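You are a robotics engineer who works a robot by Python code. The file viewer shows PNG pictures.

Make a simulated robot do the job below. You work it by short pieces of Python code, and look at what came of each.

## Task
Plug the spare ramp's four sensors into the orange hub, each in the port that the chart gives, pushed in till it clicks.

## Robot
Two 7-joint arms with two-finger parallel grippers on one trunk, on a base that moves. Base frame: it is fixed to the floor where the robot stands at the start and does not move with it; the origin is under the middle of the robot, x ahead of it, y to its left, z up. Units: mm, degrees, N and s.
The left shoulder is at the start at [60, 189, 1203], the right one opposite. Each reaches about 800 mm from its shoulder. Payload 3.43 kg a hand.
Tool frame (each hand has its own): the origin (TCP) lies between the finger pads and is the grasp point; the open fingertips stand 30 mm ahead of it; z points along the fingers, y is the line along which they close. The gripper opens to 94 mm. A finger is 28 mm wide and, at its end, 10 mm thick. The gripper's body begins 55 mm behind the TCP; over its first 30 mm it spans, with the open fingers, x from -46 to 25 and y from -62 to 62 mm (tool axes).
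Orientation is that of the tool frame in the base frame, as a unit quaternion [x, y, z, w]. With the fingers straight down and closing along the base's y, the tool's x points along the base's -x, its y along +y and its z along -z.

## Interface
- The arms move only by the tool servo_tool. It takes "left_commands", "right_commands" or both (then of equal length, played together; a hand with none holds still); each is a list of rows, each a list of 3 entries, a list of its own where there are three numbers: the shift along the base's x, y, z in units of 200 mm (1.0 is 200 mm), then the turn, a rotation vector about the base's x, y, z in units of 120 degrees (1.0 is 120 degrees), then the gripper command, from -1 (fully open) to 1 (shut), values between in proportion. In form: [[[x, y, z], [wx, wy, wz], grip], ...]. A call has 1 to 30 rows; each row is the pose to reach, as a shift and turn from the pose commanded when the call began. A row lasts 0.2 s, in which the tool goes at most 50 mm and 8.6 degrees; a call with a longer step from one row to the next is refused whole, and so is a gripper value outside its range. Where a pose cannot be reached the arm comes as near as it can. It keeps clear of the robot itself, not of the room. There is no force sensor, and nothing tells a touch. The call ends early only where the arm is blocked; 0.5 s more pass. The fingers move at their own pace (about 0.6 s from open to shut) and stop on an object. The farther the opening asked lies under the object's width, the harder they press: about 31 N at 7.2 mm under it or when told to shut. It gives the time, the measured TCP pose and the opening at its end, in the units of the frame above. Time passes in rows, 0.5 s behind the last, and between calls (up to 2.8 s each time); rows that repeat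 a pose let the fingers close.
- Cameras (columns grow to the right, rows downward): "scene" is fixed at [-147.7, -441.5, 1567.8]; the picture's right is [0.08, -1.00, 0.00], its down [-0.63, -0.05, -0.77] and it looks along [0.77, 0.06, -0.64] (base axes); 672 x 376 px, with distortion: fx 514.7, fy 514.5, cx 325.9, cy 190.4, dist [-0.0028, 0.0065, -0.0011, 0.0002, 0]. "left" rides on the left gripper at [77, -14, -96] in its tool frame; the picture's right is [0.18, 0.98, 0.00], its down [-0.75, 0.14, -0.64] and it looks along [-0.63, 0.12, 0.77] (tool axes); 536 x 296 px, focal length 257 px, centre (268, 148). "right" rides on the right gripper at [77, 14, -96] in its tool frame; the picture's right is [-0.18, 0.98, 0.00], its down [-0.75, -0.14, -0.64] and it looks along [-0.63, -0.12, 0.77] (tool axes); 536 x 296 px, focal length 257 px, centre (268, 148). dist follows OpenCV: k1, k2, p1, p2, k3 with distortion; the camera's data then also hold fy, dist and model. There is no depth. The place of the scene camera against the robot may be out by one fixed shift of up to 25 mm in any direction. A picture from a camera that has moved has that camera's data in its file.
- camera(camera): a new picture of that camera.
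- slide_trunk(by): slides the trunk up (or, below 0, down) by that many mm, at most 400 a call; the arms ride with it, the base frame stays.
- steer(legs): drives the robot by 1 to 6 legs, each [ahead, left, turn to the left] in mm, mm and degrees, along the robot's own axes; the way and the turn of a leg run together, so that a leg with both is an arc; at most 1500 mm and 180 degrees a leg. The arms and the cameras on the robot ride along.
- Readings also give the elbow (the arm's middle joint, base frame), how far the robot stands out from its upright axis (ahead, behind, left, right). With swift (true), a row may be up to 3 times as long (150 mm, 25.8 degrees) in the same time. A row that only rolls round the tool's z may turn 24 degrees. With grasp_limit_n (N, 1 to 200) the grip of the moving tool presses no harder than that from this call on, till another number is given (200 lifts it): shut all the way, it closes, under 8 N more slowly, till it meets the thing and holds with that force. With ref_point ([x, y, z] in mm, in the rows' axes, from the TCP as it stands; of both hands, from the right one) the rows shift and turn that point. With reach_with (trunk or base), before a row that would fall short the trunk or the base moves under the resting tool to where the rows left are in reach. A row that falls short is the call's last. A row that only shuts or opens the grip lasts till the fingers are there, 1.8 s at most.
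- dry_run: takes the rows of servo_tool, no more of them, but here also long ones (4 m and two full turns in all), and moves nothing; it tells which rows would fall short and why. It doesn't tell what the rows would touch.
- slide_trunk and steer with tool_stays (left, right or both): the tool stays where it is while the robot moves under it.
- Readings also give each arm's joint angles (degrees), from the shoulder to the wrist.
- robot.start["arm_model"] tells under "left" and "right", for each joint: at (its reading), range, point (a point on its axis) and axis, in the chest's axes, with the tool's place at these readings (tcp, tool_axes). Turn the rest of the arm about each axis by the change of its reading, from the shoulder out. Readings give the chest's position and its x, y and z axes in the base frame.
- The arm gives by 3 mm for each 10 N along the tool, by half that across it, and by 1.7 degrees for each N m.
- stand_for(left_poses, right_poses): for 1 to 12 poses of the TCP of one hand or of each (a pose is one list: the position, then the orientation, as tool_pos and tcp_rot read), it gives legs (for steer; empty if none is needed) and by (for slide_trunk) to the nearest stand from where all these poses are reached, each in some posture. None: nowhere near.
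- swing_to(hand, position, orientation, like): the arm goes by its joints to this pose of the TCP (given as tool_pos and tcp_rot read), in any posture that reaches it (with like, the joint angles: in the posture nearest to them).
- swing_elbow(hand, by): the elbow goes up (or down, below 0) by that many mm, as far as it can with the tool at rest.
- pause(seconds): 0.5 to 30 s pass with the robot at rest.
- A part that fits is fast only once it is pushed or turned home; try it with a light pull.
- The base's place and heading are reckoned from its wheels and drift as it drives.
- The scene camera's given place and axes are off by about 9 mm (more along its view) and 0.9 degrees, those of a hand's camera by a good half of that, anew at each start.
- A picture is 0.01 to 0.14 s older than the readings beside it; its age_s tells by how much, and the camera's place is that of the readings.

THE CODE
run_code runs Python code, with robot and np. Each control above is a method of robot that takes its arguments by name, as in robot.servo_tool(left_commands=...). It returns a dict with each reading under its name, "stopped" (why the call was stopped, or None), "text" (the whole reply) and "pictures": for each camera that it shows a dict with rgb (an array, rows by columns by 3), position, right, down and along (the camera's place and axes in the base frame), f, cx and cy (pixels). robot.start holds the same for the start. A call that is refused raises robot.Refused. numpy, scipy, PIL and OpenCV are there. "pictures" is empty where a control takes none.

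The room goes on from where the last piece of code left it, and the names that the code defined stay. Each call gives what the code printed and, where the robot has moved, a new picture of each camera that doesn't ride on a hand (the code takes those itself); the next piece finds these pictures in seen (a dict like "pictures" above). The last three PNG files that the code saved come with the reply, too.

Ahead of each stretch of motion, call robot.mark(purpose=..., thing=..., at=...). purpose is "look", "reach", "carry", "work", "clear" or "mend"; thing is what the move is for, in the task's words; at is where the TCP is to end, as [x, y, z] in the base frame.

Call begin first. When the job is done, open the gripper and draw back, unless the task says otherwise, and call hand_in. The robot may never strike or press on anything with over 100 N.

Request:
begin()

```text
The code runs in /workdir/runs/start0.
time_s: 0.0
left_tool_pos: [528.4, 262.0, 999.8]
left_tcp_rot: [0.0, 1.0, 0.001, -0.002]
left_finger_gap: 94.0
left_joint angles: [8.9, 48.0, 2.8, 86.7, 0.0, 42.4, -8.9]
left_elbow: [320.3, 230.4, 1379.7]
right_tool_pos: [316.8, -149.2, 1002.7]
right_tcp_rot: [0.0, 1.0, -0.001, -0.002]
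right_finger_gap: 93.9
right_joint angles: [-8.9, 11.4, 26.8, 127.3, 0.0, 14.4, 8.9]
right_elbow: [215.7, -165.5, 1461.4]
trunk travel left (down, up): [-775.0, 215.0]
robot x, y, heading: [2.5, 1.6, -0.1]
stands out: [575.0, 230.0, 324.0, 263.0]
chest position: [3.4, 1.6, 1201.8]
chest axes: [[1.0, 0.0, -0.0018], [0.0, 1.0, -0.0003], [0.0018, 0.0003, 1.0]]
at 0 s; pictures: scene
```

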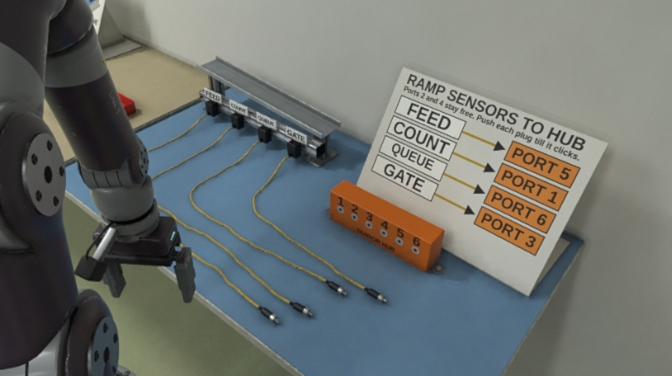

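```python
from PIL import Image
import cv2, json
print({k:v for k,v in robot.start.items() if k not in('pictures','text')})
def save(p,name,s=2):
    im=Image.fromarray(p['rgb']); im=im.resize((im.width*s,im.height*s),Image.LANCZOS); im.save(name)
P={}
for c in ['scene','left','right']:
    r=robot.camera(camera=c)
    p=r['pictures'][c]; P[c]=p
    print(c,{k:v for k,v in p.items() if k!='rgb'})
    save(p,c+'.png',3 if c=='scene' else 2)
```

```text
{'stopped': None, 'time_s': 0.0, 'left_tool_pos': [528.4, 262.0, 999.8], 'left_tcp_rot': [0.0, 1.0, 0.001, -0.002], 'left_finger_gap': 94.0, 'left_joint angles': [8.9, 48.0, 2.8, 86.7, 0.0, 42.4, -8.9], 'left_elbow': [320.3, 230.4, 1379.7], 'right_tool_pos': [316.8, -149.2, 1002.7], 'right_tcp_rot': [0.0, 1.0, -0.001, -0.002], 'right_finger_gap': 93.9, 'right_joint angles': [-8.9, 11.4, 26.8, 127.3, 0.0, 14.4, 8.9], 'right_elbow': [215.7, -165.5, 1461.4], 'trunk travel left (down, up)': [-775.0, 215.0], 'robot x, y, heading': [2.5, 1.6, -0.1], 'stands out': [575.0, 230.0, 324.0, 263.0], 'chest position': [3.4, 1.6, 1201.8], 'chest axes': [[1.0, 0.0, -0.0018], [0.0, 1.0, -0.0003], [0.0018, 0.0003, 1.0]], 'arm_model': {'left': {'at': [8.92, 48.01, 2.79, 86.71, 0.01, 42.43, -8.93], 'range': [[-129.0, 129.0], [-18.0, 155.0], [-26.0, 95.0], [2.0, 147.0], [-164.0, 164.0], [-115.0, 55.0], [-172.0, 172.0]], 'point': [[58.0, 188.5, -99.4], [57.9, 188.4, 0.6], [174.3, 206.7, 107.0], [317.3, 229.1, 180.7], [400.4, 242.2, 140.4], [523.4, 261.5, 5.0], [523.6, 261.5, -65.0]], 'axis': [[-0.0018, -0.0003, 1.0], [-0.155, 0.9879, 0.0001], [-0.155, 0.9879, 0.0001], [-0.155, 0.9879, 0.0001], [-0.6685, -0.1049, 0.7363], [-0.1551, 0.9879, 0.0], [-0.0026, -0.0004, 1.0]], 'slides': [False, False, False, False, False, False, False], 'tcp': [523.9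, 261.5, -200.0], 'tool_axes': [[-1.0, 0.0001, -0.0026], [0.0001, 1.0, 0.0004], [0.0026, 0.0004, -1.0]]}, 'right': {'at': [-8.88, 11.44, 26.79, 127.34, -0.03, 14.39, 8.91], 'range': [[-129.0, 129.0], [-18.0, 155.0], [-26.0, 95.0], [2.0, 147.0], [-164.0, 164.0], [-115.0, 55.0], [-172.0, 172.0]], 'point': [[58.0, -189.2, -99.6], [57.9, -189.2, 0.4], [88.7, -184.4, 156.1], [212.5, -165.1, 259.6], [267.1, -156.6, 184.5], [312.8, -149.4, 6.5], [312.9, -149.4, -63.5]], 'axis': [[0.0018, 0.0003, -1.0], [-0.1543, 0.988, 0.0001], [-0.1543, 0.988, 0.0001], [-0.1543, 0.988, 0.0001], [0.248, 0.0388, -0.968], [-0.1549, 0.9879, -0.0001], [0.0025, 0.0003, -1.0]], 'slides': [False, False, False, False, False, False, False], 'tcp': [313.3, -149.4, -198.5], 'tool_axes': [[-1.0, 0.0, -0.0025], [0.0, 1.0, 0.0003], [0.0025, 0.0003, -1.0]]}}}
scene {'position': array([-147.7, -441.5, 1567.8]), 'right': array([ 0.0801, -0.9968,  0.    ]), 'down': array([-0.6336, -0.0509, -0.772 ]), 'along': array([ 0.7695,  0.0618, -0.6357]), 'f': 514.7, 'cx': 325.9, 'cy': 190.4, 'fy': 514.5, 'dist': array([-0.0028,  0.0065, -0.0011,  0.0002,  0.    ]), 'model': 'radial', 'age_s': 0.075}
left {'position': array([ 449.9,  247.1, 1096.9]), 'right': array([-0.1856,  0.9826,  0.0025]), 'down': array([0.7546, 0.1409, 0.6408]), 'along': array([ 0.6294,  0.1208, -0.7676]), 'f': 257.4, 'cx': 268.0, 'cy': 148.0, 'age_s': 0.047}
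right {'position': array([ 240. , -133.5, 1099.6]), 'right': array([1.847e-01, 9.828e-01, 2.000e-04]), 'down': array([ 0.7545, -0.1419,  0.6408]), 'along': array([ 0.6298, -0.1182, -0.7677]), 'f': 257.4, 'cx': 268.0, 'cy': 148.0, 'age_s': 0.015}
at 0 s; pictures: left.png, right.png
```

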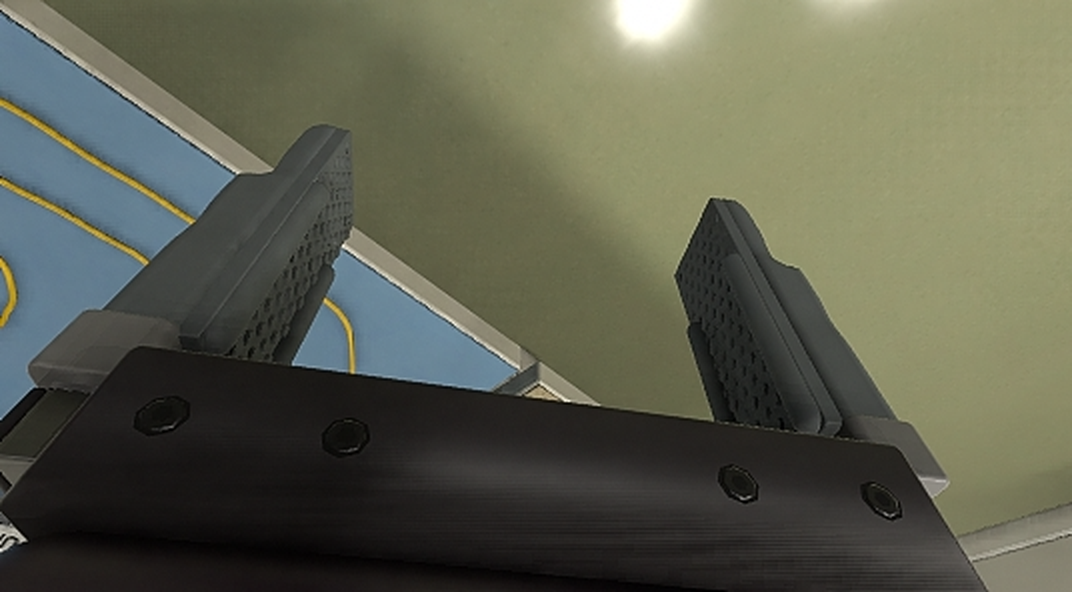

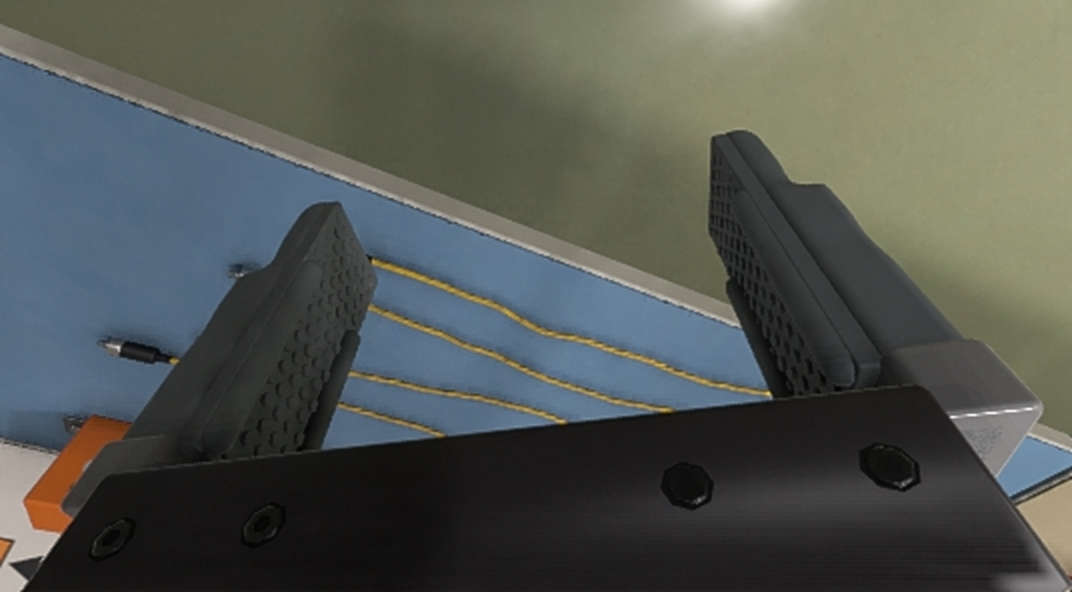

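View /workdir/runs/start0/scene.png

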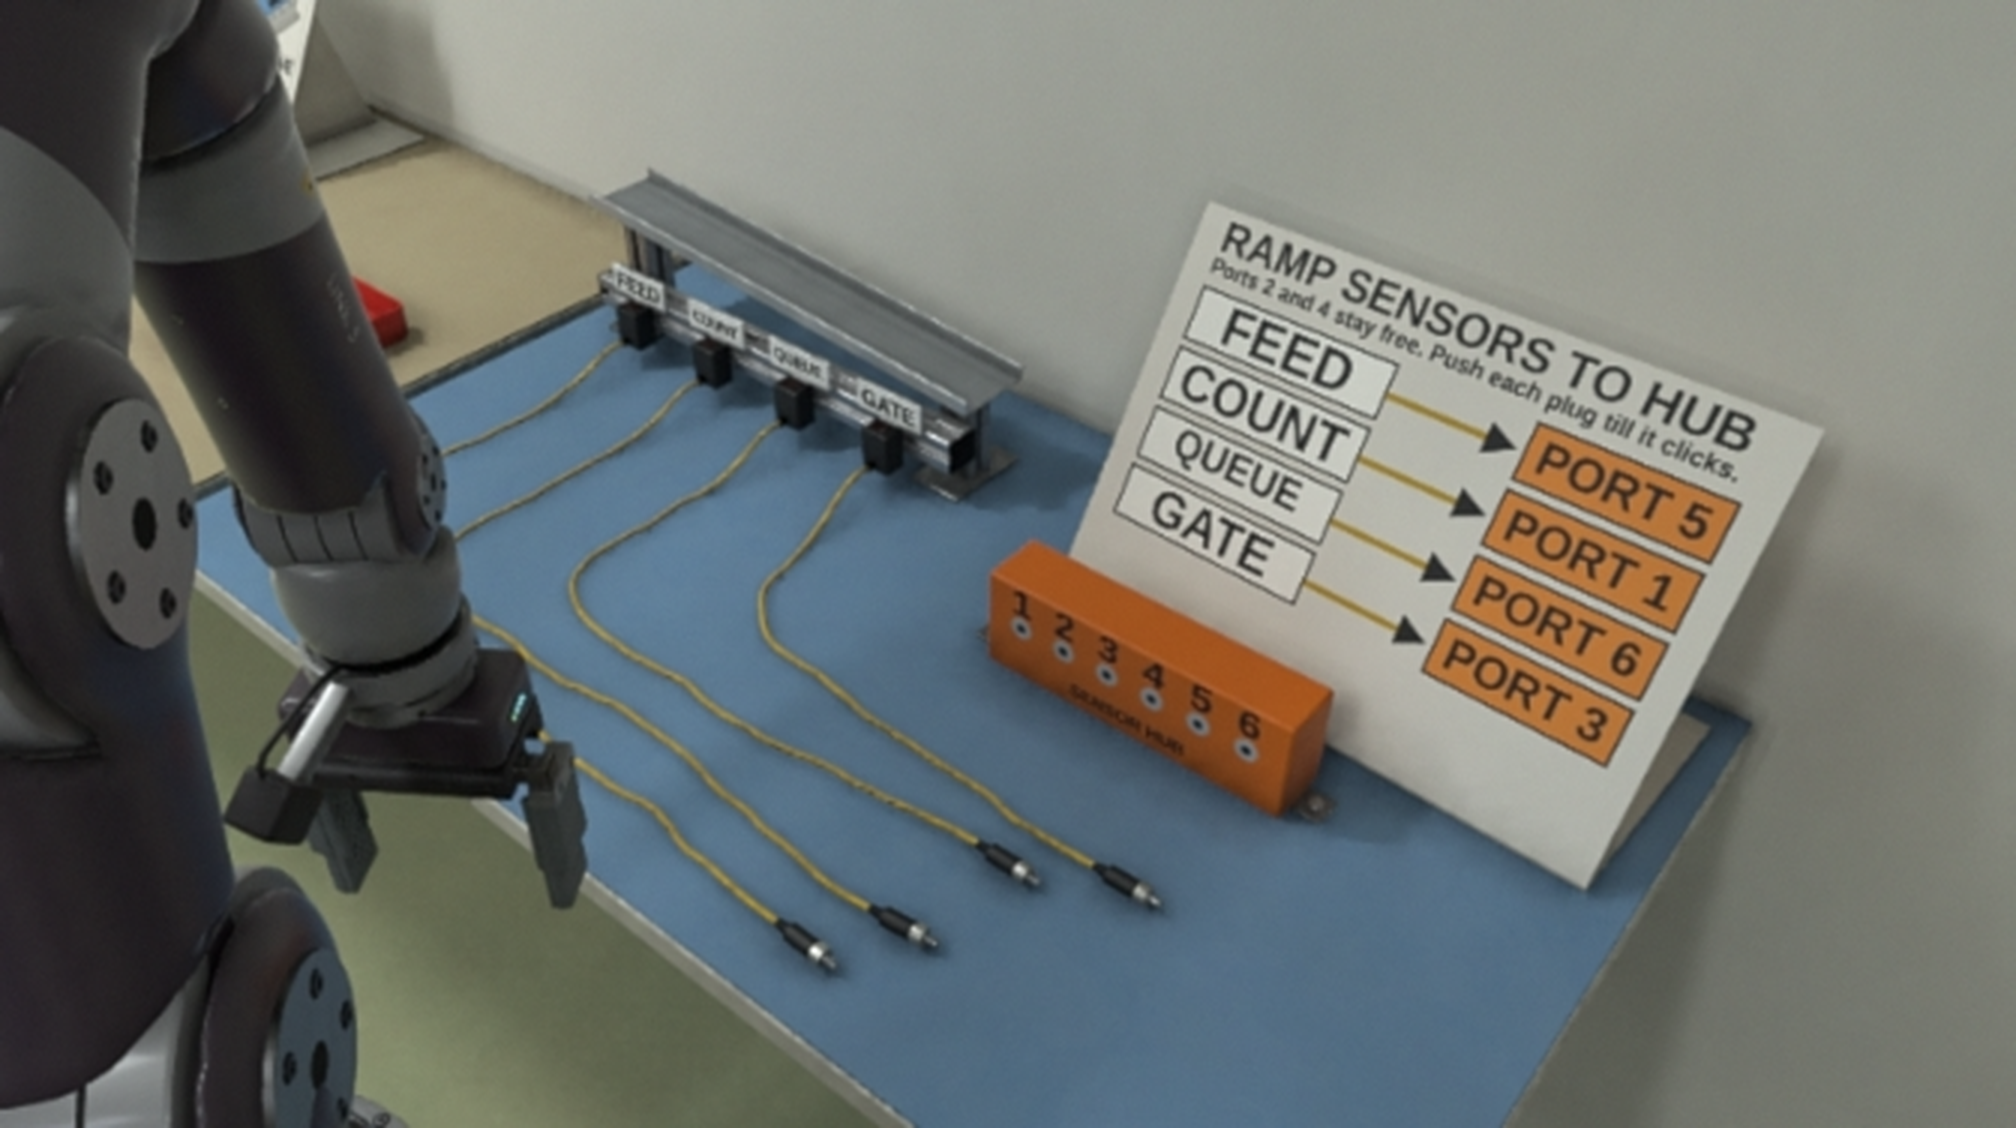

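```python
from scipy.spatial.transform import Rotation as Rot
np.set_printoptions(precision=2,suppress=True,linewidth=150)
def ray(p,u,v):
    if 'dist' in p:
        K=np.array([[p['f'],0,p['cx']],[0,p['fy'],p['cy']],[0,0,1]])
        x,y=cv2.undistortPoints(np.array([[[u,v]]],float),K,np.array(p['dist']))[0,0]
    else:
        x,y=(u-p['cx'])/p['f'],(v-p['cy'])/p['f']
    d=p['along']+x*p['right']+y*p['down']
    return np.array(p['position'],float),d/np.linalg.norm(d)
def onz(p,u,v,z):
    o,d=ray(p,u,v); return o+d*(z-o[2])/d[2]
def proj(p,X):
    q=np.array(X,float)-p['position']
    x,y=q@p['right']/(q@p['along']),q@p['down']/(q@p['along'])
    if 'dist' in p:
        k1,k2,p1,p2,k3=p['dist']; r2=x*x+y*y; s=1+k1*r2+k2*r2*r2
        x,y=x*s+2*p1*x*y+p2*(r2+2*x*x),y*s+p1*(r2+2*y*y)+2*p2*x*y
    return np.array([p['cx']+p['f']*x,p['cy']+p.get('fy',p['f'])*y])
def tri(obs):
    A=np.zeros((3,3));b=np.zeros(3);R=[]
    for p,u,v in obs:
        o,d=ray(p,u,v);M=np.eye(3)-np.outer(d,d);A+=M;b+=M@o;R.append((o,M))
    X=np.linalg.solve(A,b)
    return X,[round(float(np.linalg.norm(M@(X-o))),2) for o,M in R]
def crop(p,box,name,s=8,grid=10):
    from PIL import ImageDraw
    im=Image.fromarray(p['rgb']).crop(box); im=im.resize((im.width*s,im.height*s),Image.BICUBIC)
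    d=ImageDraw.Draw(im)
    if grid:
        for u in range((box[0]//grid+1)*grid,box[2],grid):
            x=(u-box[0]+.5)*s; d.line([x,0,x,8],fill=(255,0,0)); d.text((x+2,8),str(u),fill=(255,0,0))
        for v in range((box[1]//grid+1)*grid,box[3],grid):
            y=(v-box[1]+.5)*s; d.line([0,y,8,y],fill=(255,0,0)); d.text((10,y-5),str(v),fill=(255,0,0))
    im.save(name); return im
crop(P['scene'],(245,265,405,345),'a.png',8)
crop(P['scene'],(315,170,460,285),'b.png',9)
crop(P['right'],(0,110,200,280),'c.png',6)
```

```text
at 0 s; pictures: a.png, b.png, c.png
```

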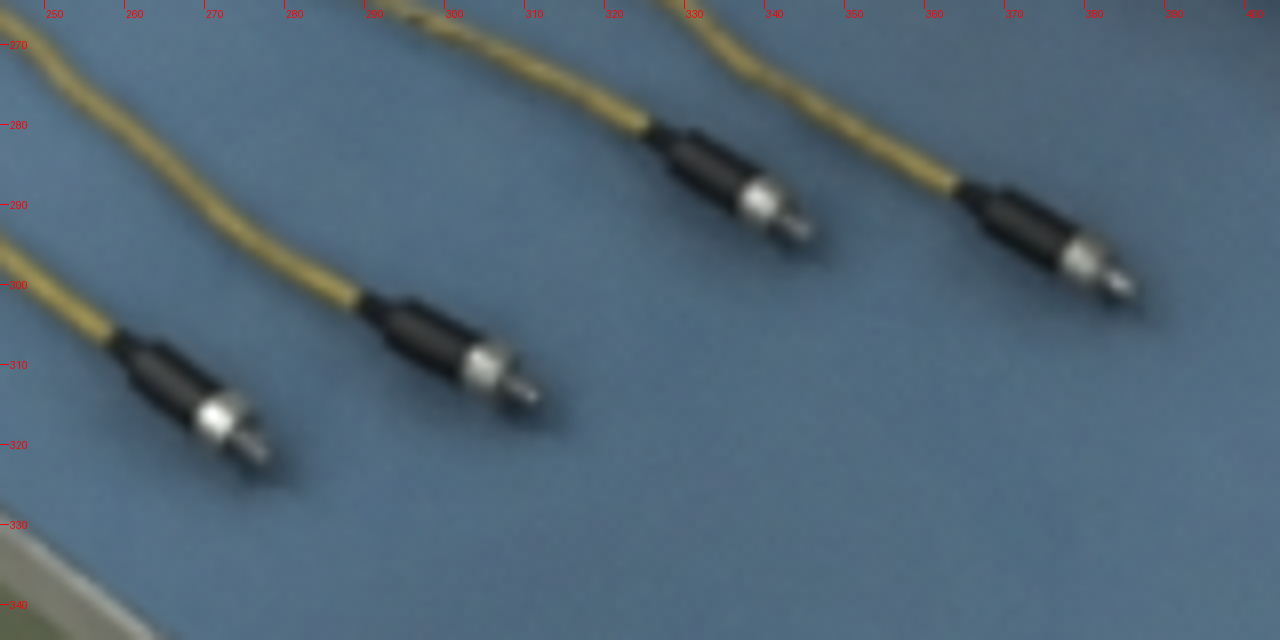

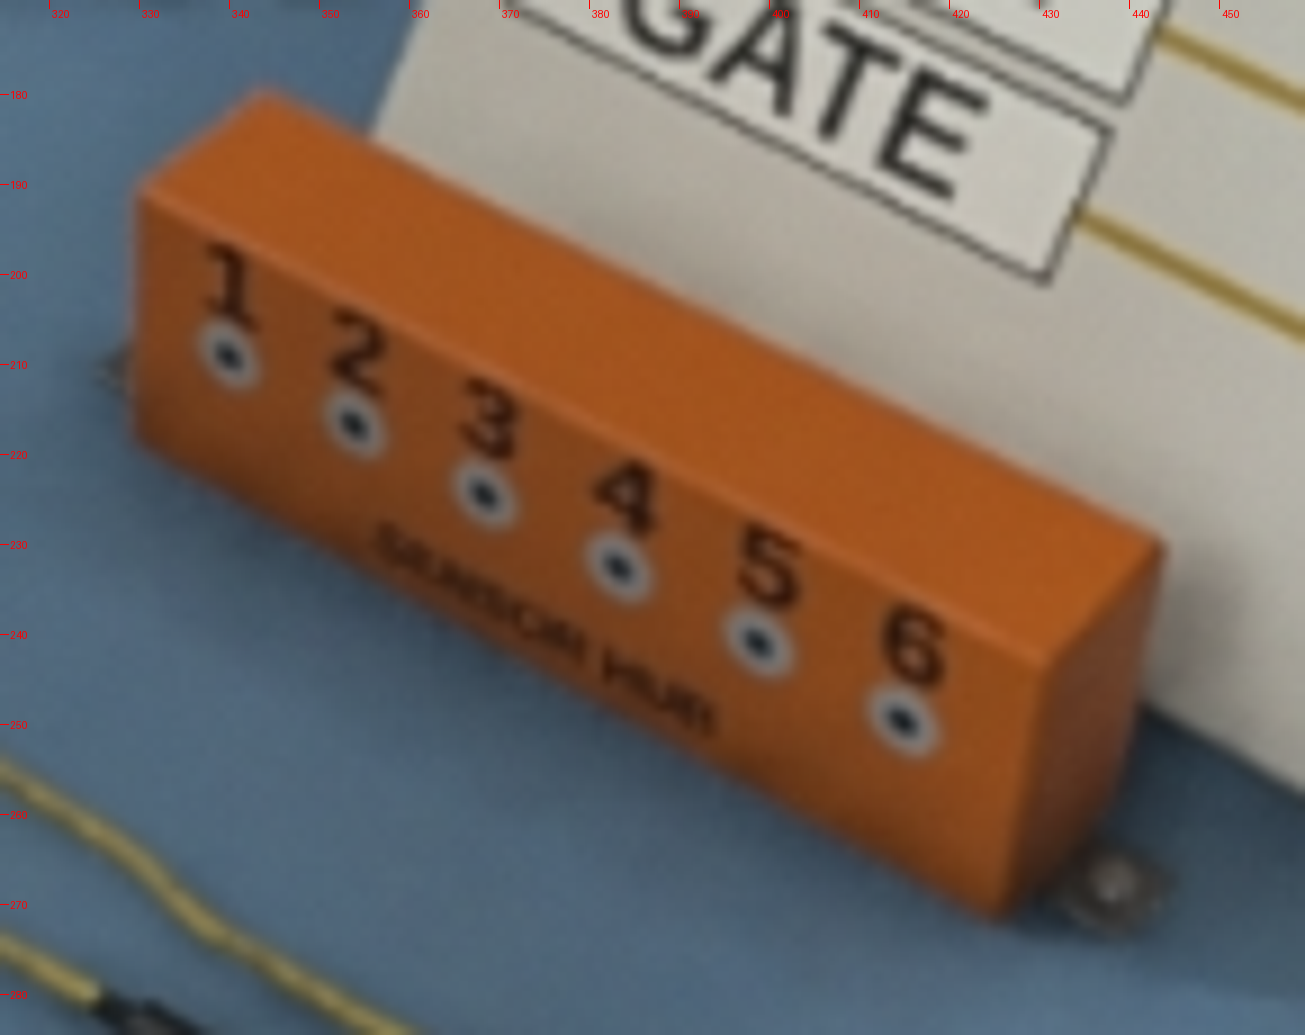

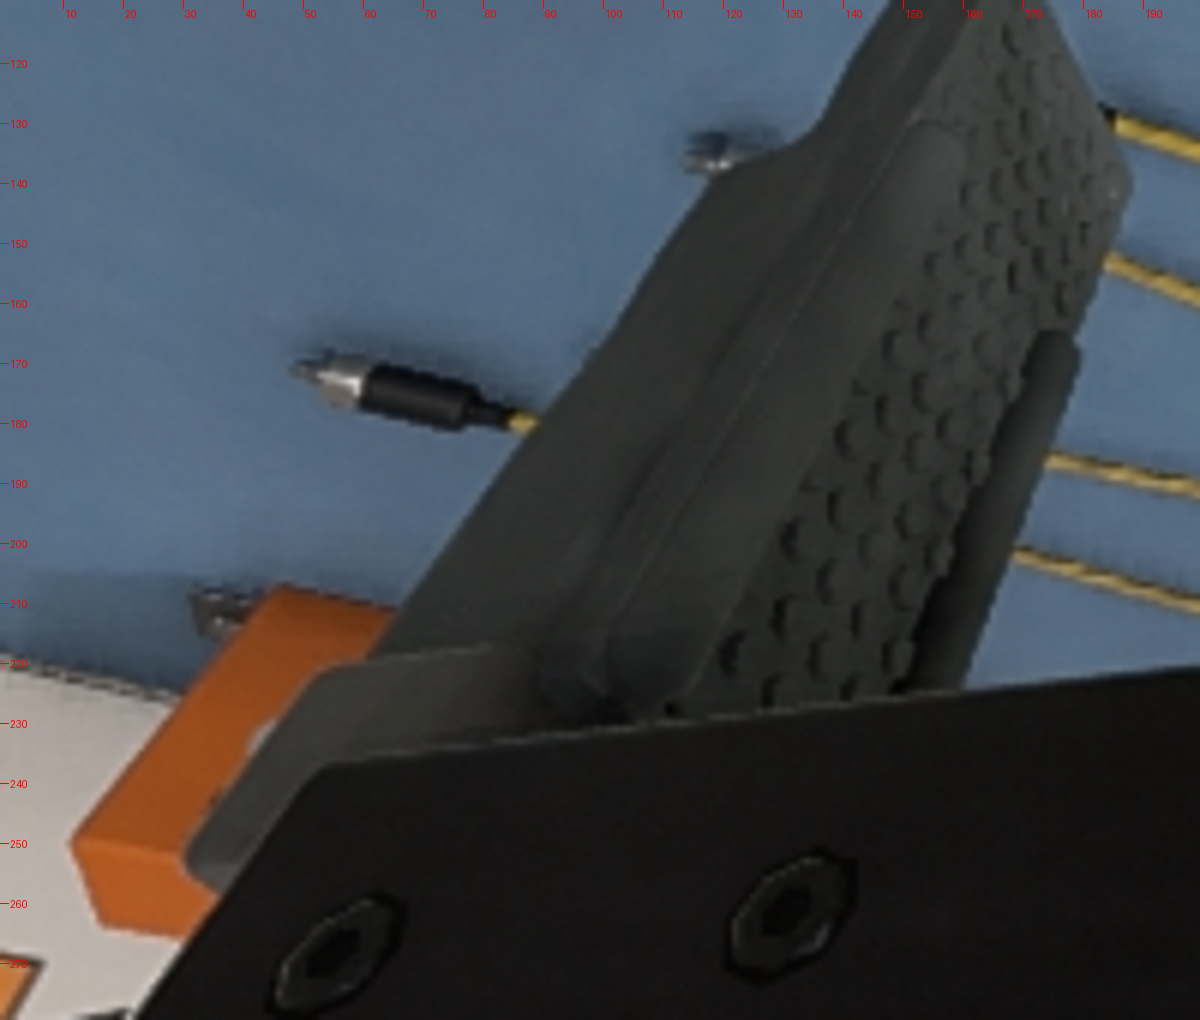

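```python
S,Rr=P['scene'],P['right']
for n,a,b in [('gate tip',(385.5,300.7),(48.5,170.7)),('gate boot',(364,287.7),(84.5,179.3)),('hub tfr',(430.5,243.5),(11.5,250)),('hub tbr',(444,230),(16,263.5)),('hub bfr',(426.5,272),(45.5,207)),('count tip',(311.5,314),(113.5,135.5)),('feed boot',(258.3,306.5),(185.5,129.3)),('screw',(438.3,267.7),(37,212))]:
    print(n,*tri([(S,*a),(Rr,*b)]))
```

```text
gate tip [ 444.38 -501.    829.74] [0.02, 0.02]
gate boot [ 471.85 -461.97  828.65] [0.15, 0.15]
hub tfr [ 525.6  -577.64  900.93] [1.33, 1.33]
hub tbr [ 563.72 -605.49  900.54] [1.43, 1.43]
hub bfr [ 526.82 -580.45  821.71] [0.67, 0.67]
count tip [ 404.48 -371.73  828.8 ] [0.87, 0.87]
feed boot [ 414.11 -275.65  826.87] [1.17, 1.17]
screw [ 536.13 -603.38  823.79] [0.54, 0.54]
at 0 s; pictures: none, as the robot has not moved
```

```python
ZT=821.5
plugs={'FEED':((277.7,322),(258.3,306.5)),'COUNT':((311.5,314),(289.5,302)),'QUEUE':((345.7,293.7),(325.5,280.3)),'GATE':((385.5,300.7),(364,287.7))}
for k,(a,b) in plugs.items():
    A=onz(S,*a,ZT+7);B=onz(S,*b,ZT+7);d=A-B
    print(k,A,B,np.linalg.norm(d),np.degrees(np.arctan2(d[1],d[0])))
tfr=onz(S,430.5,243.5,900.7);tfl=onz(S,330,190.3,900.7);tbl=onz(S,344,179.3,900.7);tbr=onz(S,444,230,900.7)
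print(tfl,tfr,tbl,tbr, onz(S,329.5,218.5,ZT),onz(S,426.5,272,ZT))
e=(tfr-tfl);print(np.linalg.norm(e),np.degrees(np.arctan2(e[1],e[0])));e/=np.linalg.norm(e)
n=np.array([-e[1],e[0],0]);print(n, np.degrees(np.arctan2(n[1],n[0])))
ports=[(339.8,209),(353.8,216.6),(368.3,224.4),(383.2,232.4),(398.8,240.8),(414.7,249.5)]
for u,v in ports:
    o,d=ray(S,u,v);print(o+d*((tfr-o)@n)/(d@n))
print('table',[onz(S,u/3,v/3,ZT) for u,v in[(200,570),(915,1128),(1505,1128),(1750,722),(1020,392),(610,310)]])
print('sensors',[onz(S,u/3,v/3,ZT+5) for u,v in[(620,345),(695,385),(778,425),(862,470)]])
print('chart',onz(S,1588/3,888/3,ZT))
# top view
def topview(p,z,x0=150,x1=1150,y0=-900,y1=500,s=1):
    xs=np.arange(x1,x0,-s);ys=np.arange(y1,y0,-s)
    X,Y=np.meshgrid(xs,ys,indexing='ij');Q=np.stack([X,Y,np.full(X.shape,z)],-1)-p['position']
    w=Q@p['along'];u=p['cx']+p['f']*(Q@p['right'])/w;v=p['cy']+p['f']*(Q@p['down'])/w
    u[w<=0]=-1
    im=cv2.remap(p['rgb'],u.astype('f4'),v.astype('f4'),cv2.INTER_CUBIC)
    im=np.ascontiguousarray(im)
    for x in range(int(np.ceil(x0/100))*100,x1,100):
        r=int((x1-x)/s);cv2.line(im,(0,r),(10,r),(255,0,0));cv2.putText(im,str(x),(12,r+4),0,.4,(255,0,0))
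    for y in range(int(np.ceil(y0/100))*100,y1,100):
        c=int((y1-y)/s);cv2.line(im,(c,0),(c,10),(255,0,0));cv2.putText(im,str(y),(c-10,22),0,.4,(255,0,0))
    return im
Image.fromarray(topview(S,ZT+2)).save('a.png')
Image.fromarray(topview(Rr,ZT+2)).save('b.png')
Image.fromarray(topview(P['left'],ZT+2)).save('c.png')
```

```text
FEED [ 384.35 -315.35  828.5 ] [ 414.33 -276.02  828.5 ] 49.46085946740273 -127.31960445553423
COUNT [ 405.78 -371.76  828.5 ] [ 428.67 -329.87  828.5 ] 47.73987699140431 -118.65241178121079
QUEUE [ 455.54 -429.15  828.5 ] [ 484.13 -390.    828.5 ] 48.47545732377632 -126.15210124786034
GATE [ 445.35 -501.1   828.5 ] [ 472.18 -461.97  828.5 ] 47.441706314910206 -124.43675054210655
[ 660.8  -384.96  900.7 ] [ 523.96 -577.71  900.7 ] [ 699.3  -411.49  900.7 ] [ 561.51 -605.48  900.7 ] [ 661.99 -384.2   821.5 ] [ 526.1  -580.45  821.5 ]
236.38278742895474 -125.37116888757465
[ 0.82 -0.58  0.  ] -35.37116888757464
[ 645.5  -406.5   864.79]
[ 624.48 -436.12  864.92]
[ 603.45 -465.74  865.22]
[ 582.6  -495.11  865.57]
[ 561.54 -524.78  865.84]
[ 540.81 -553.98  865.77]
table [array([709.18, 221.23, 821.5 ]), array([ 290.76, -372.99,  821.5 ]), array([ 315.68, -684.05,  821.5 ]), array([ 636.47, -905.05,  821.5 ]), array([1007.38, -386.28,  821.5 ]), array([1119.29,   13.21,  821.5 ])]
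sensors [array([1049.06,  -15.74,  826.5 ]), array([987.89, -99.37, 826.5 ]), array([ 931.61, -183.87,  826.5 ]), array([ 872.25, -264.35,  826.5 ])]
chart [ 482.58 -763.58  821.5 ]
at 0 s; pictures: a.png, b.png, c.png
```

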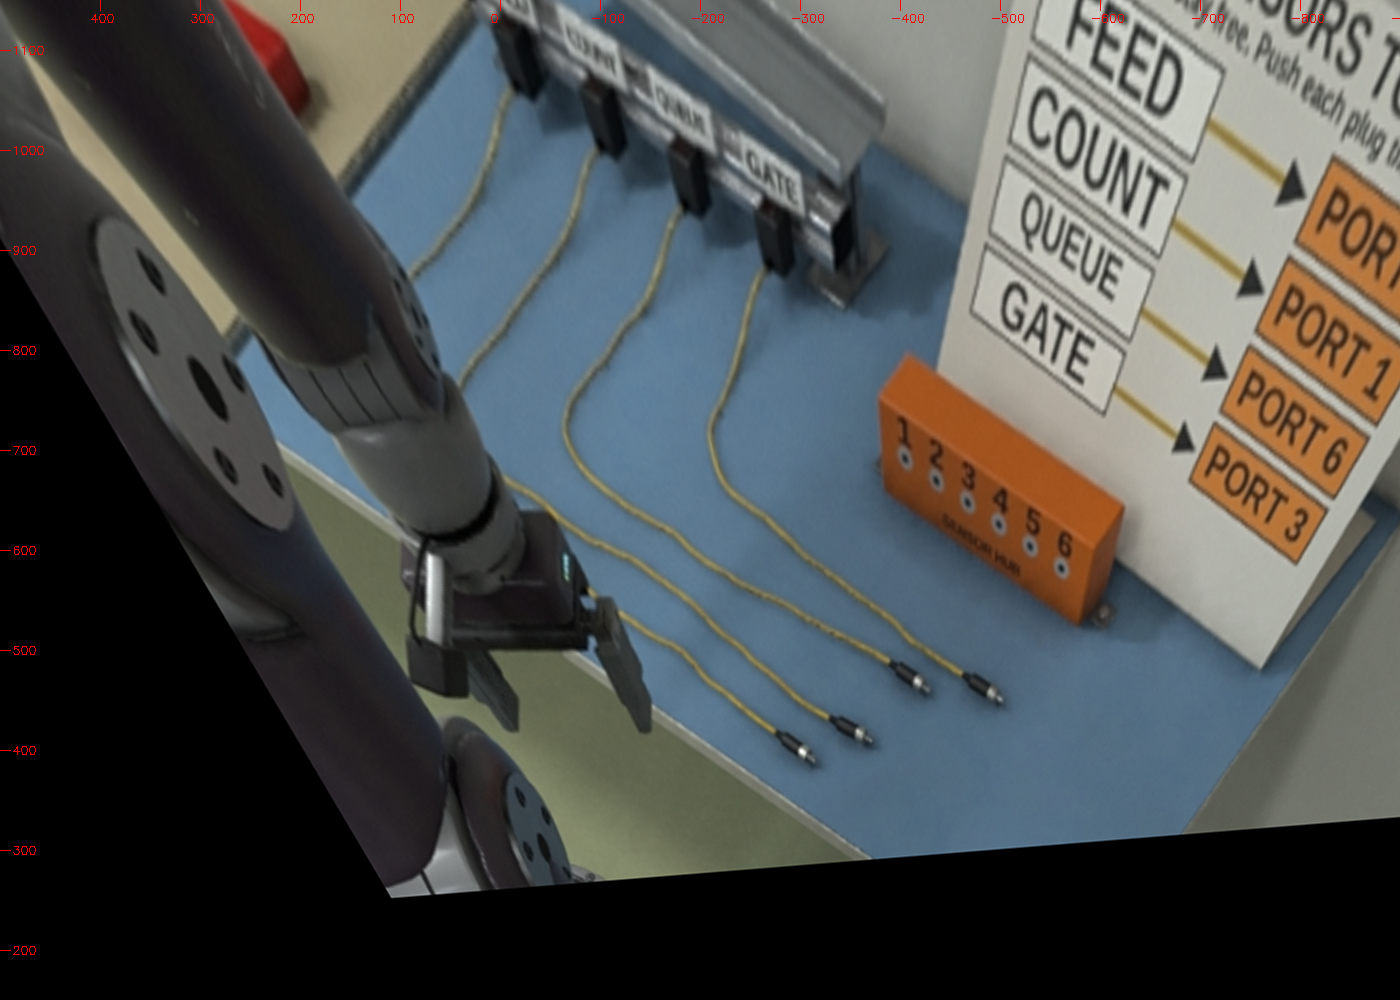

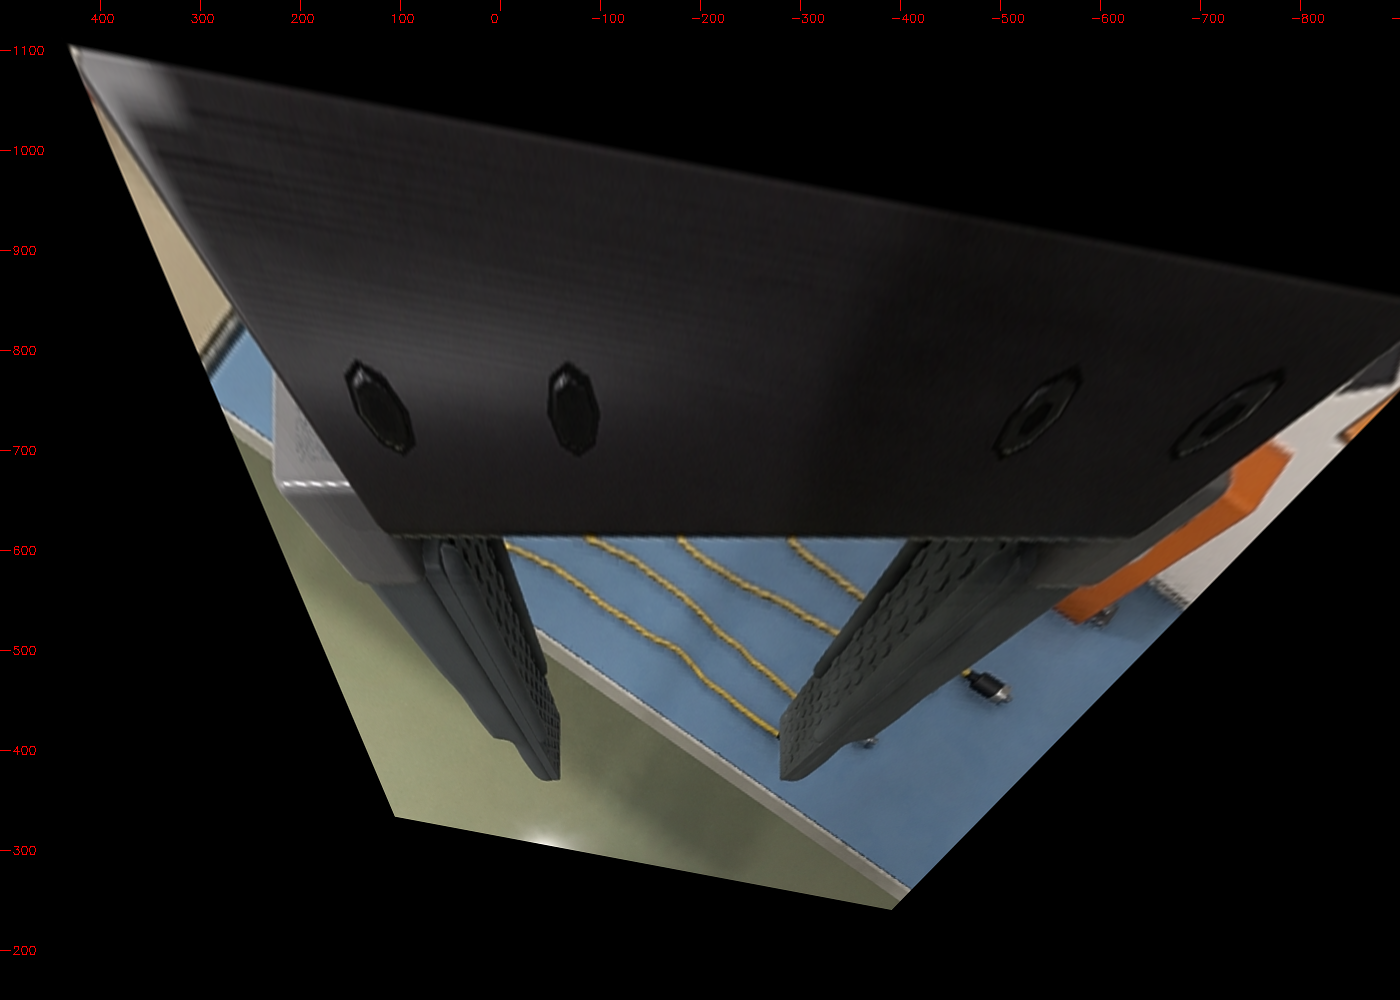

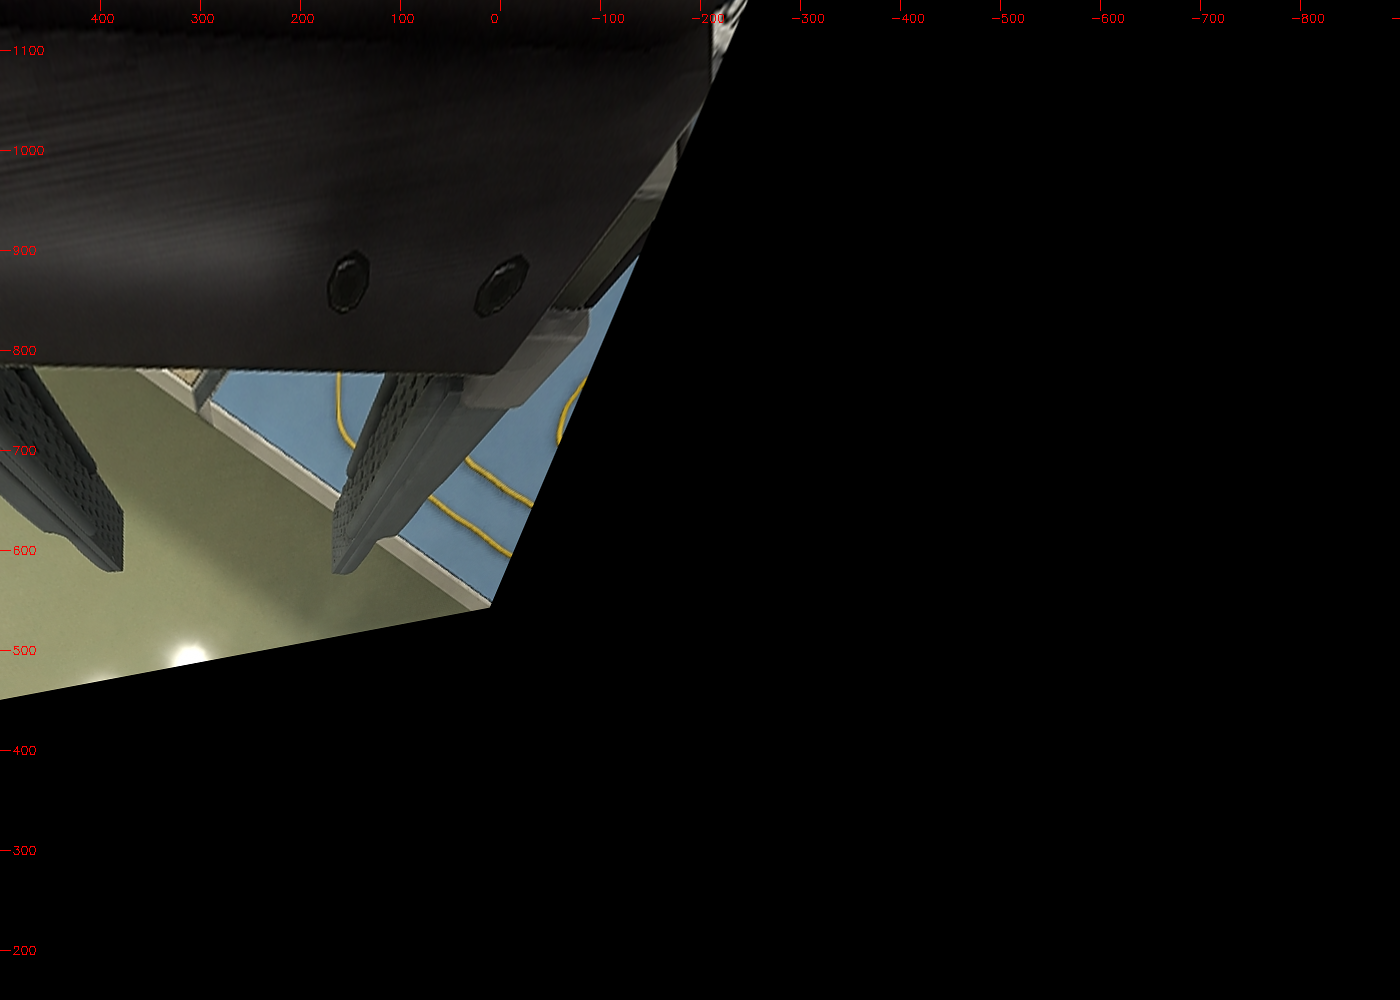

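```python
def pose(r,h='right'):
    return np.array(r[h+'_tool_pos'],float),Rot.from_quat(r[h+'_tcp_rot'])
r=robot.camera(camera='right');print(r['text'])
T0,R0=pose(robot.start)
for x in(-14,14):
    for y in(-47,47):
        print(x,y,proj(Rr,T0+R0.apply([x,y,30])))
print(R0.inv().apply(Rr['position']-T0),[R0.inv().apply(Rr[k]) for k in('right','down','along')])
crop(Rr,(130,85,230,185),'a.png',10)
crop(Rr,(330,50,430,150),'b.png',10)
def Ryaw(a): return Rot.from_euler('z',a,degrees=True)*Rot.from_quat([0,1,0,0])
def row(p0,r0,p,r,g): return [list((np.array(p)-p0)/200),list((r*r0.inv()).as_rotvec(degrees=True)/120),float(g)]
rows=[row(T0,R0,p,Ryaw(a),0) for p,a in[((459,-481,930),-124.4),((459,-481,853),-124.4),((459,-481,900),-124.4),((560,-435,890),-35.4),((585,-453,890),-35.4),((470,-410,853),-126),((522,-541,890),-35.4),((417,-350,853),-119),((627,-393,890),-35.4),((399,-296,853),-127)]]
print(robot.dry_run(right_commands=rows)['text'])
```

```text
taken
-14 -47 [196.53 141.69]
-14 47 [348.87 118.28]
14 -47 [178.52 103.33]
14 47 [349.63  73.65]
[ 77.19  15.51 -96.62] [array([-0.18,  0.98, -0.  ]), array([-0.75, -0.14, -0.64]), array([-0.63, -0.12,  0.77])]
right hand would fall short: row 5, 6, 7, 9, 10 (row 5: joint 6 at its end (1 is at the shoulder); short by 23.0 mm and 0.0 degrees; another posture of the arm reaches the last pose; with reach_with the robot looks for a place from which the rows are in reach)
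at 0 s; pictures: scene, a.png, b.png
```

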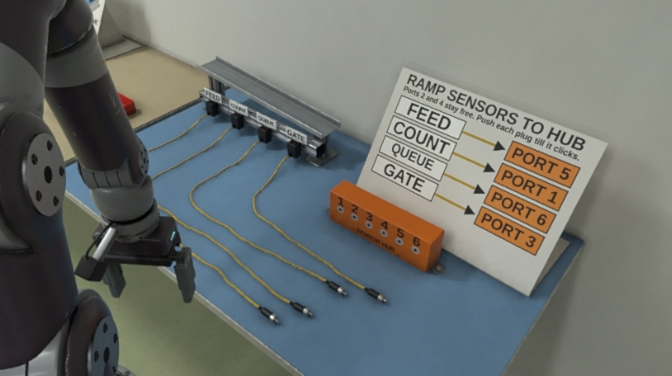

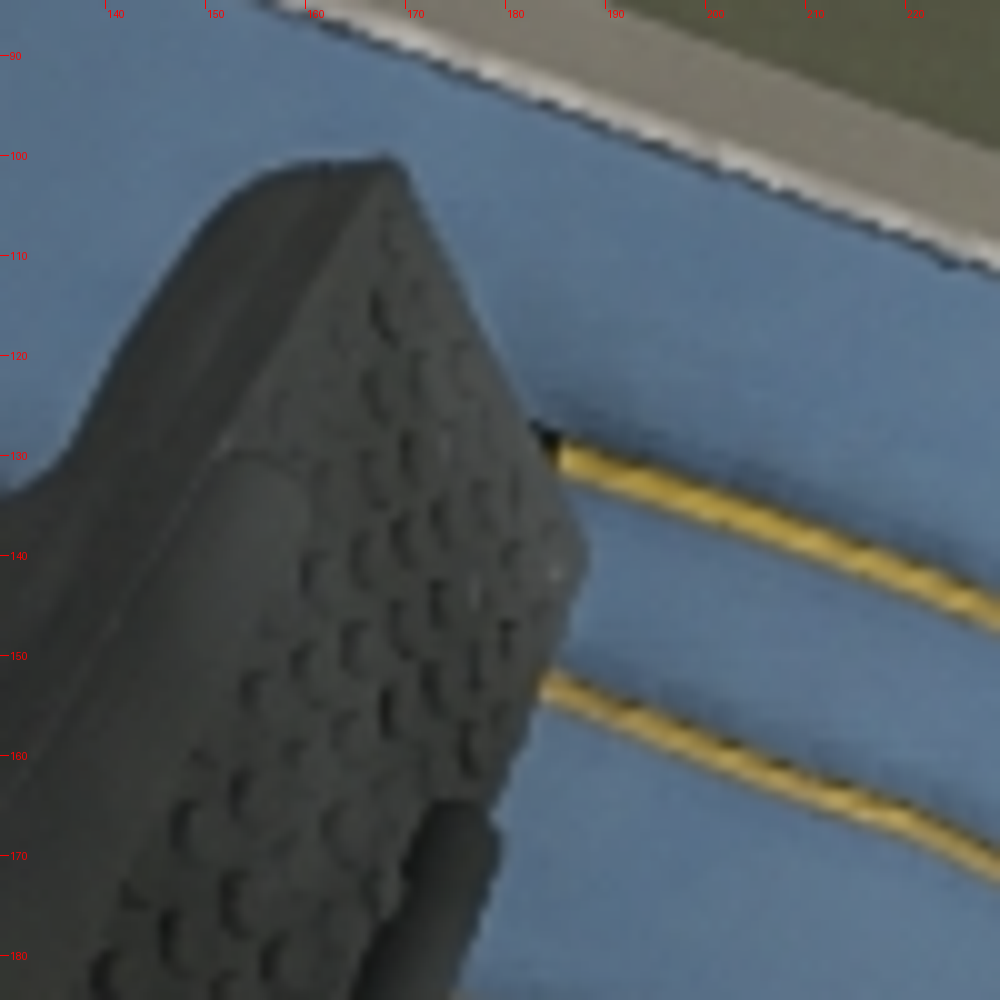

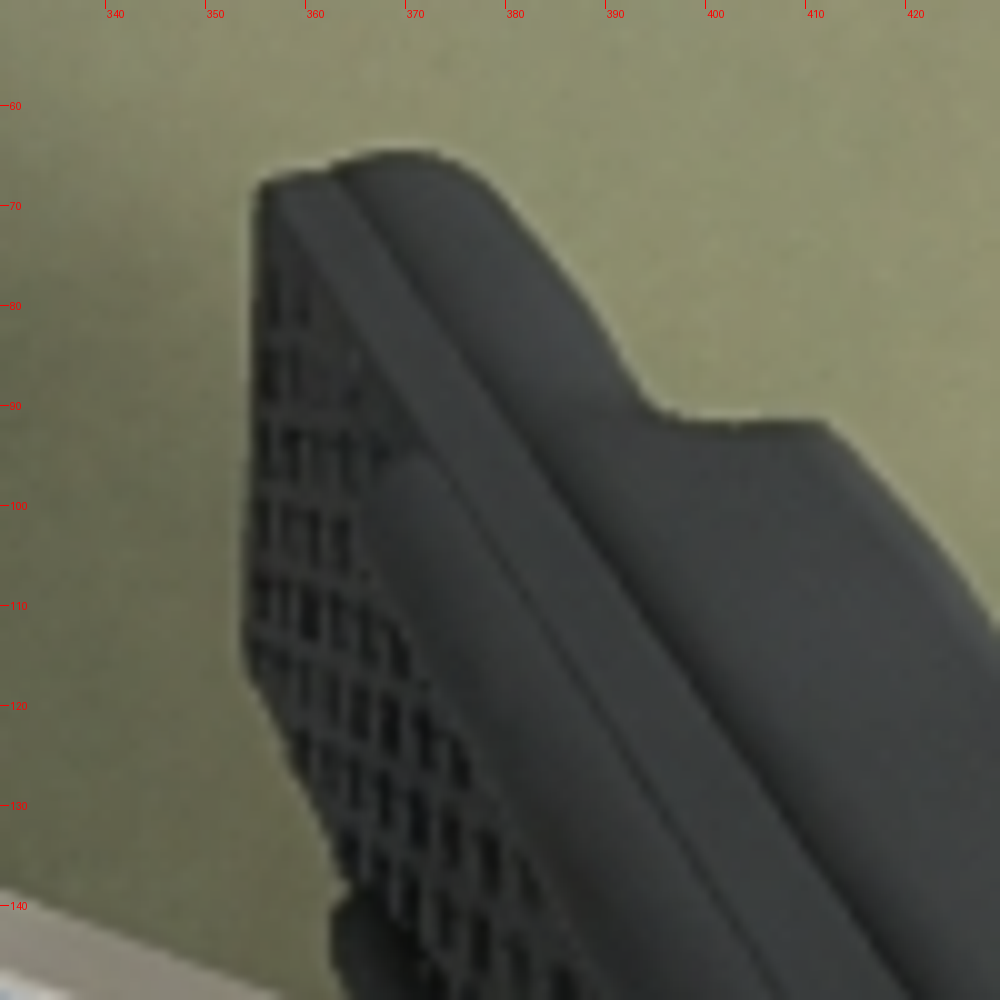

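```python
W=[((459,-481,930),-124.4),((459,-481,853),-124.4),((560,-435,890),-35.4),((592,-458,890),-35.4),((470,-410,853),-126),((530,-546,890),-35.4),((417,-350,853),-119),((635,-399,890),-35.4),((399,-296,853),-127),((550,-517,890),-35.4),((500,-480,990),-35.4)]
print(robot.stand_for(right_poses=[list(map(float,p))+list(Ryaw(a).as_quat()) for p,a in W])['text'])
for sh in[(60,0),(90,0),(120,0),(150,0),(100,-50)]:
    rows=[row(T0,R0,np.array(p)-[sh[0],sh[1],0],Ryaw(a),0) for p,a in W]
    print(sh,robot.dry_run(right_commands=rows)['text'])
```

```text
legs: [[150.0, -75.0, 0.0]]
by: 0.0
(60, 0) every row is in reach
(90, 0) every row is in reach
(120, 0) every row is in reach
(150, 0) every row is in reach
(100, -50) every row is in reach
at 0 s; pictures: scene
```

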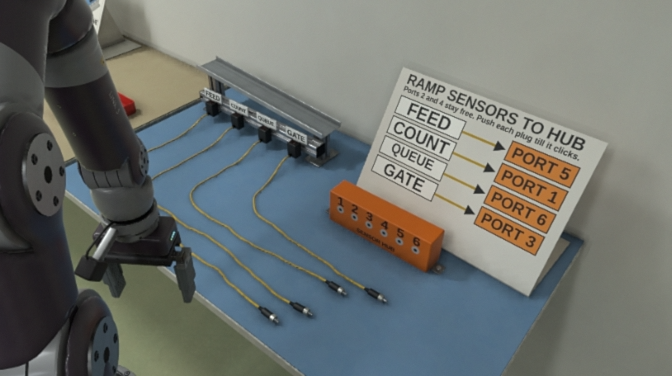

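```python
LOG=[]
def snap(name,r,cam='right'):
    p=robot.camera(camera=cam)['pictures'][cam]
    p['r']={k:v for k,v in r.items() if k not in('pictures','text')}
    P[name]=p; return p
P['right']['r']={k:v for k,v in robot.start.items() if k not in('pictures','text')}
robot.mark(purpose='reach',thing='GATE sensor plug',at=[459,-481,853])
r=robot.steer(legs=[[110,0,0]]);print(r['text'])
p=snap('r1',r);save(p,'a.png');print({k:v for k,v in p.items() if k not in('rgb','r')})
p=snap('l1',r,'left');save(p,'b.png')
```

```text
time_s: 1.9
left_tool_pos: [633.9, 265.3, 1000.5]
left_tcp_rot: [-0.001, 1.0, 0.001, -0.001]
left_finger_gap: 94.0
left_joint angles: [9.0, 47.9, 2.8, 86.8, 0.0, 42.5, -9.0]
left_elbow: [425.5, 231.0, 1381.7]
right_tool_pos: [423.9, -148.6, 1002.9]
right_tcp_rot: [-0.001, 1.0, -0.001, -0.002]
right_finger_gap: 93.9
right_joint angles: [-9.0, 11.3, 26.7, 127.4, -0.1, 14.5, 9.0]
right_elbow: [322.8, -164.9, 1460.4]
trunk travel left (down, up): [-775.0, 215.0]
robot x, y, heading: [107.7, -2.2, 0.2]
stands out: [574.0, 231.0, 325.0, 263.0]
chest position: [109.1, 0.8, 1202.7]
chest axes: [[1.0, 0.0025, -0.0012], [-0.0025, 1.0, -0.0003], [0.0012, 0.0003, 1.0]]
{'position': array([ 346.8, -134. , 1099.8]), 'right': array([ 0.18,  0.98, -0.  ]), 'down': array([ 0.75, -0.14,  0.64]), 'along': array([ 0.63, -0.12, -0.77]), 'f': 257.4, 'cx': 268.0, 'cy': 148.0, 'age_s': 0.028}
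at 2 s; pictures: scene, a.png, b.png
```

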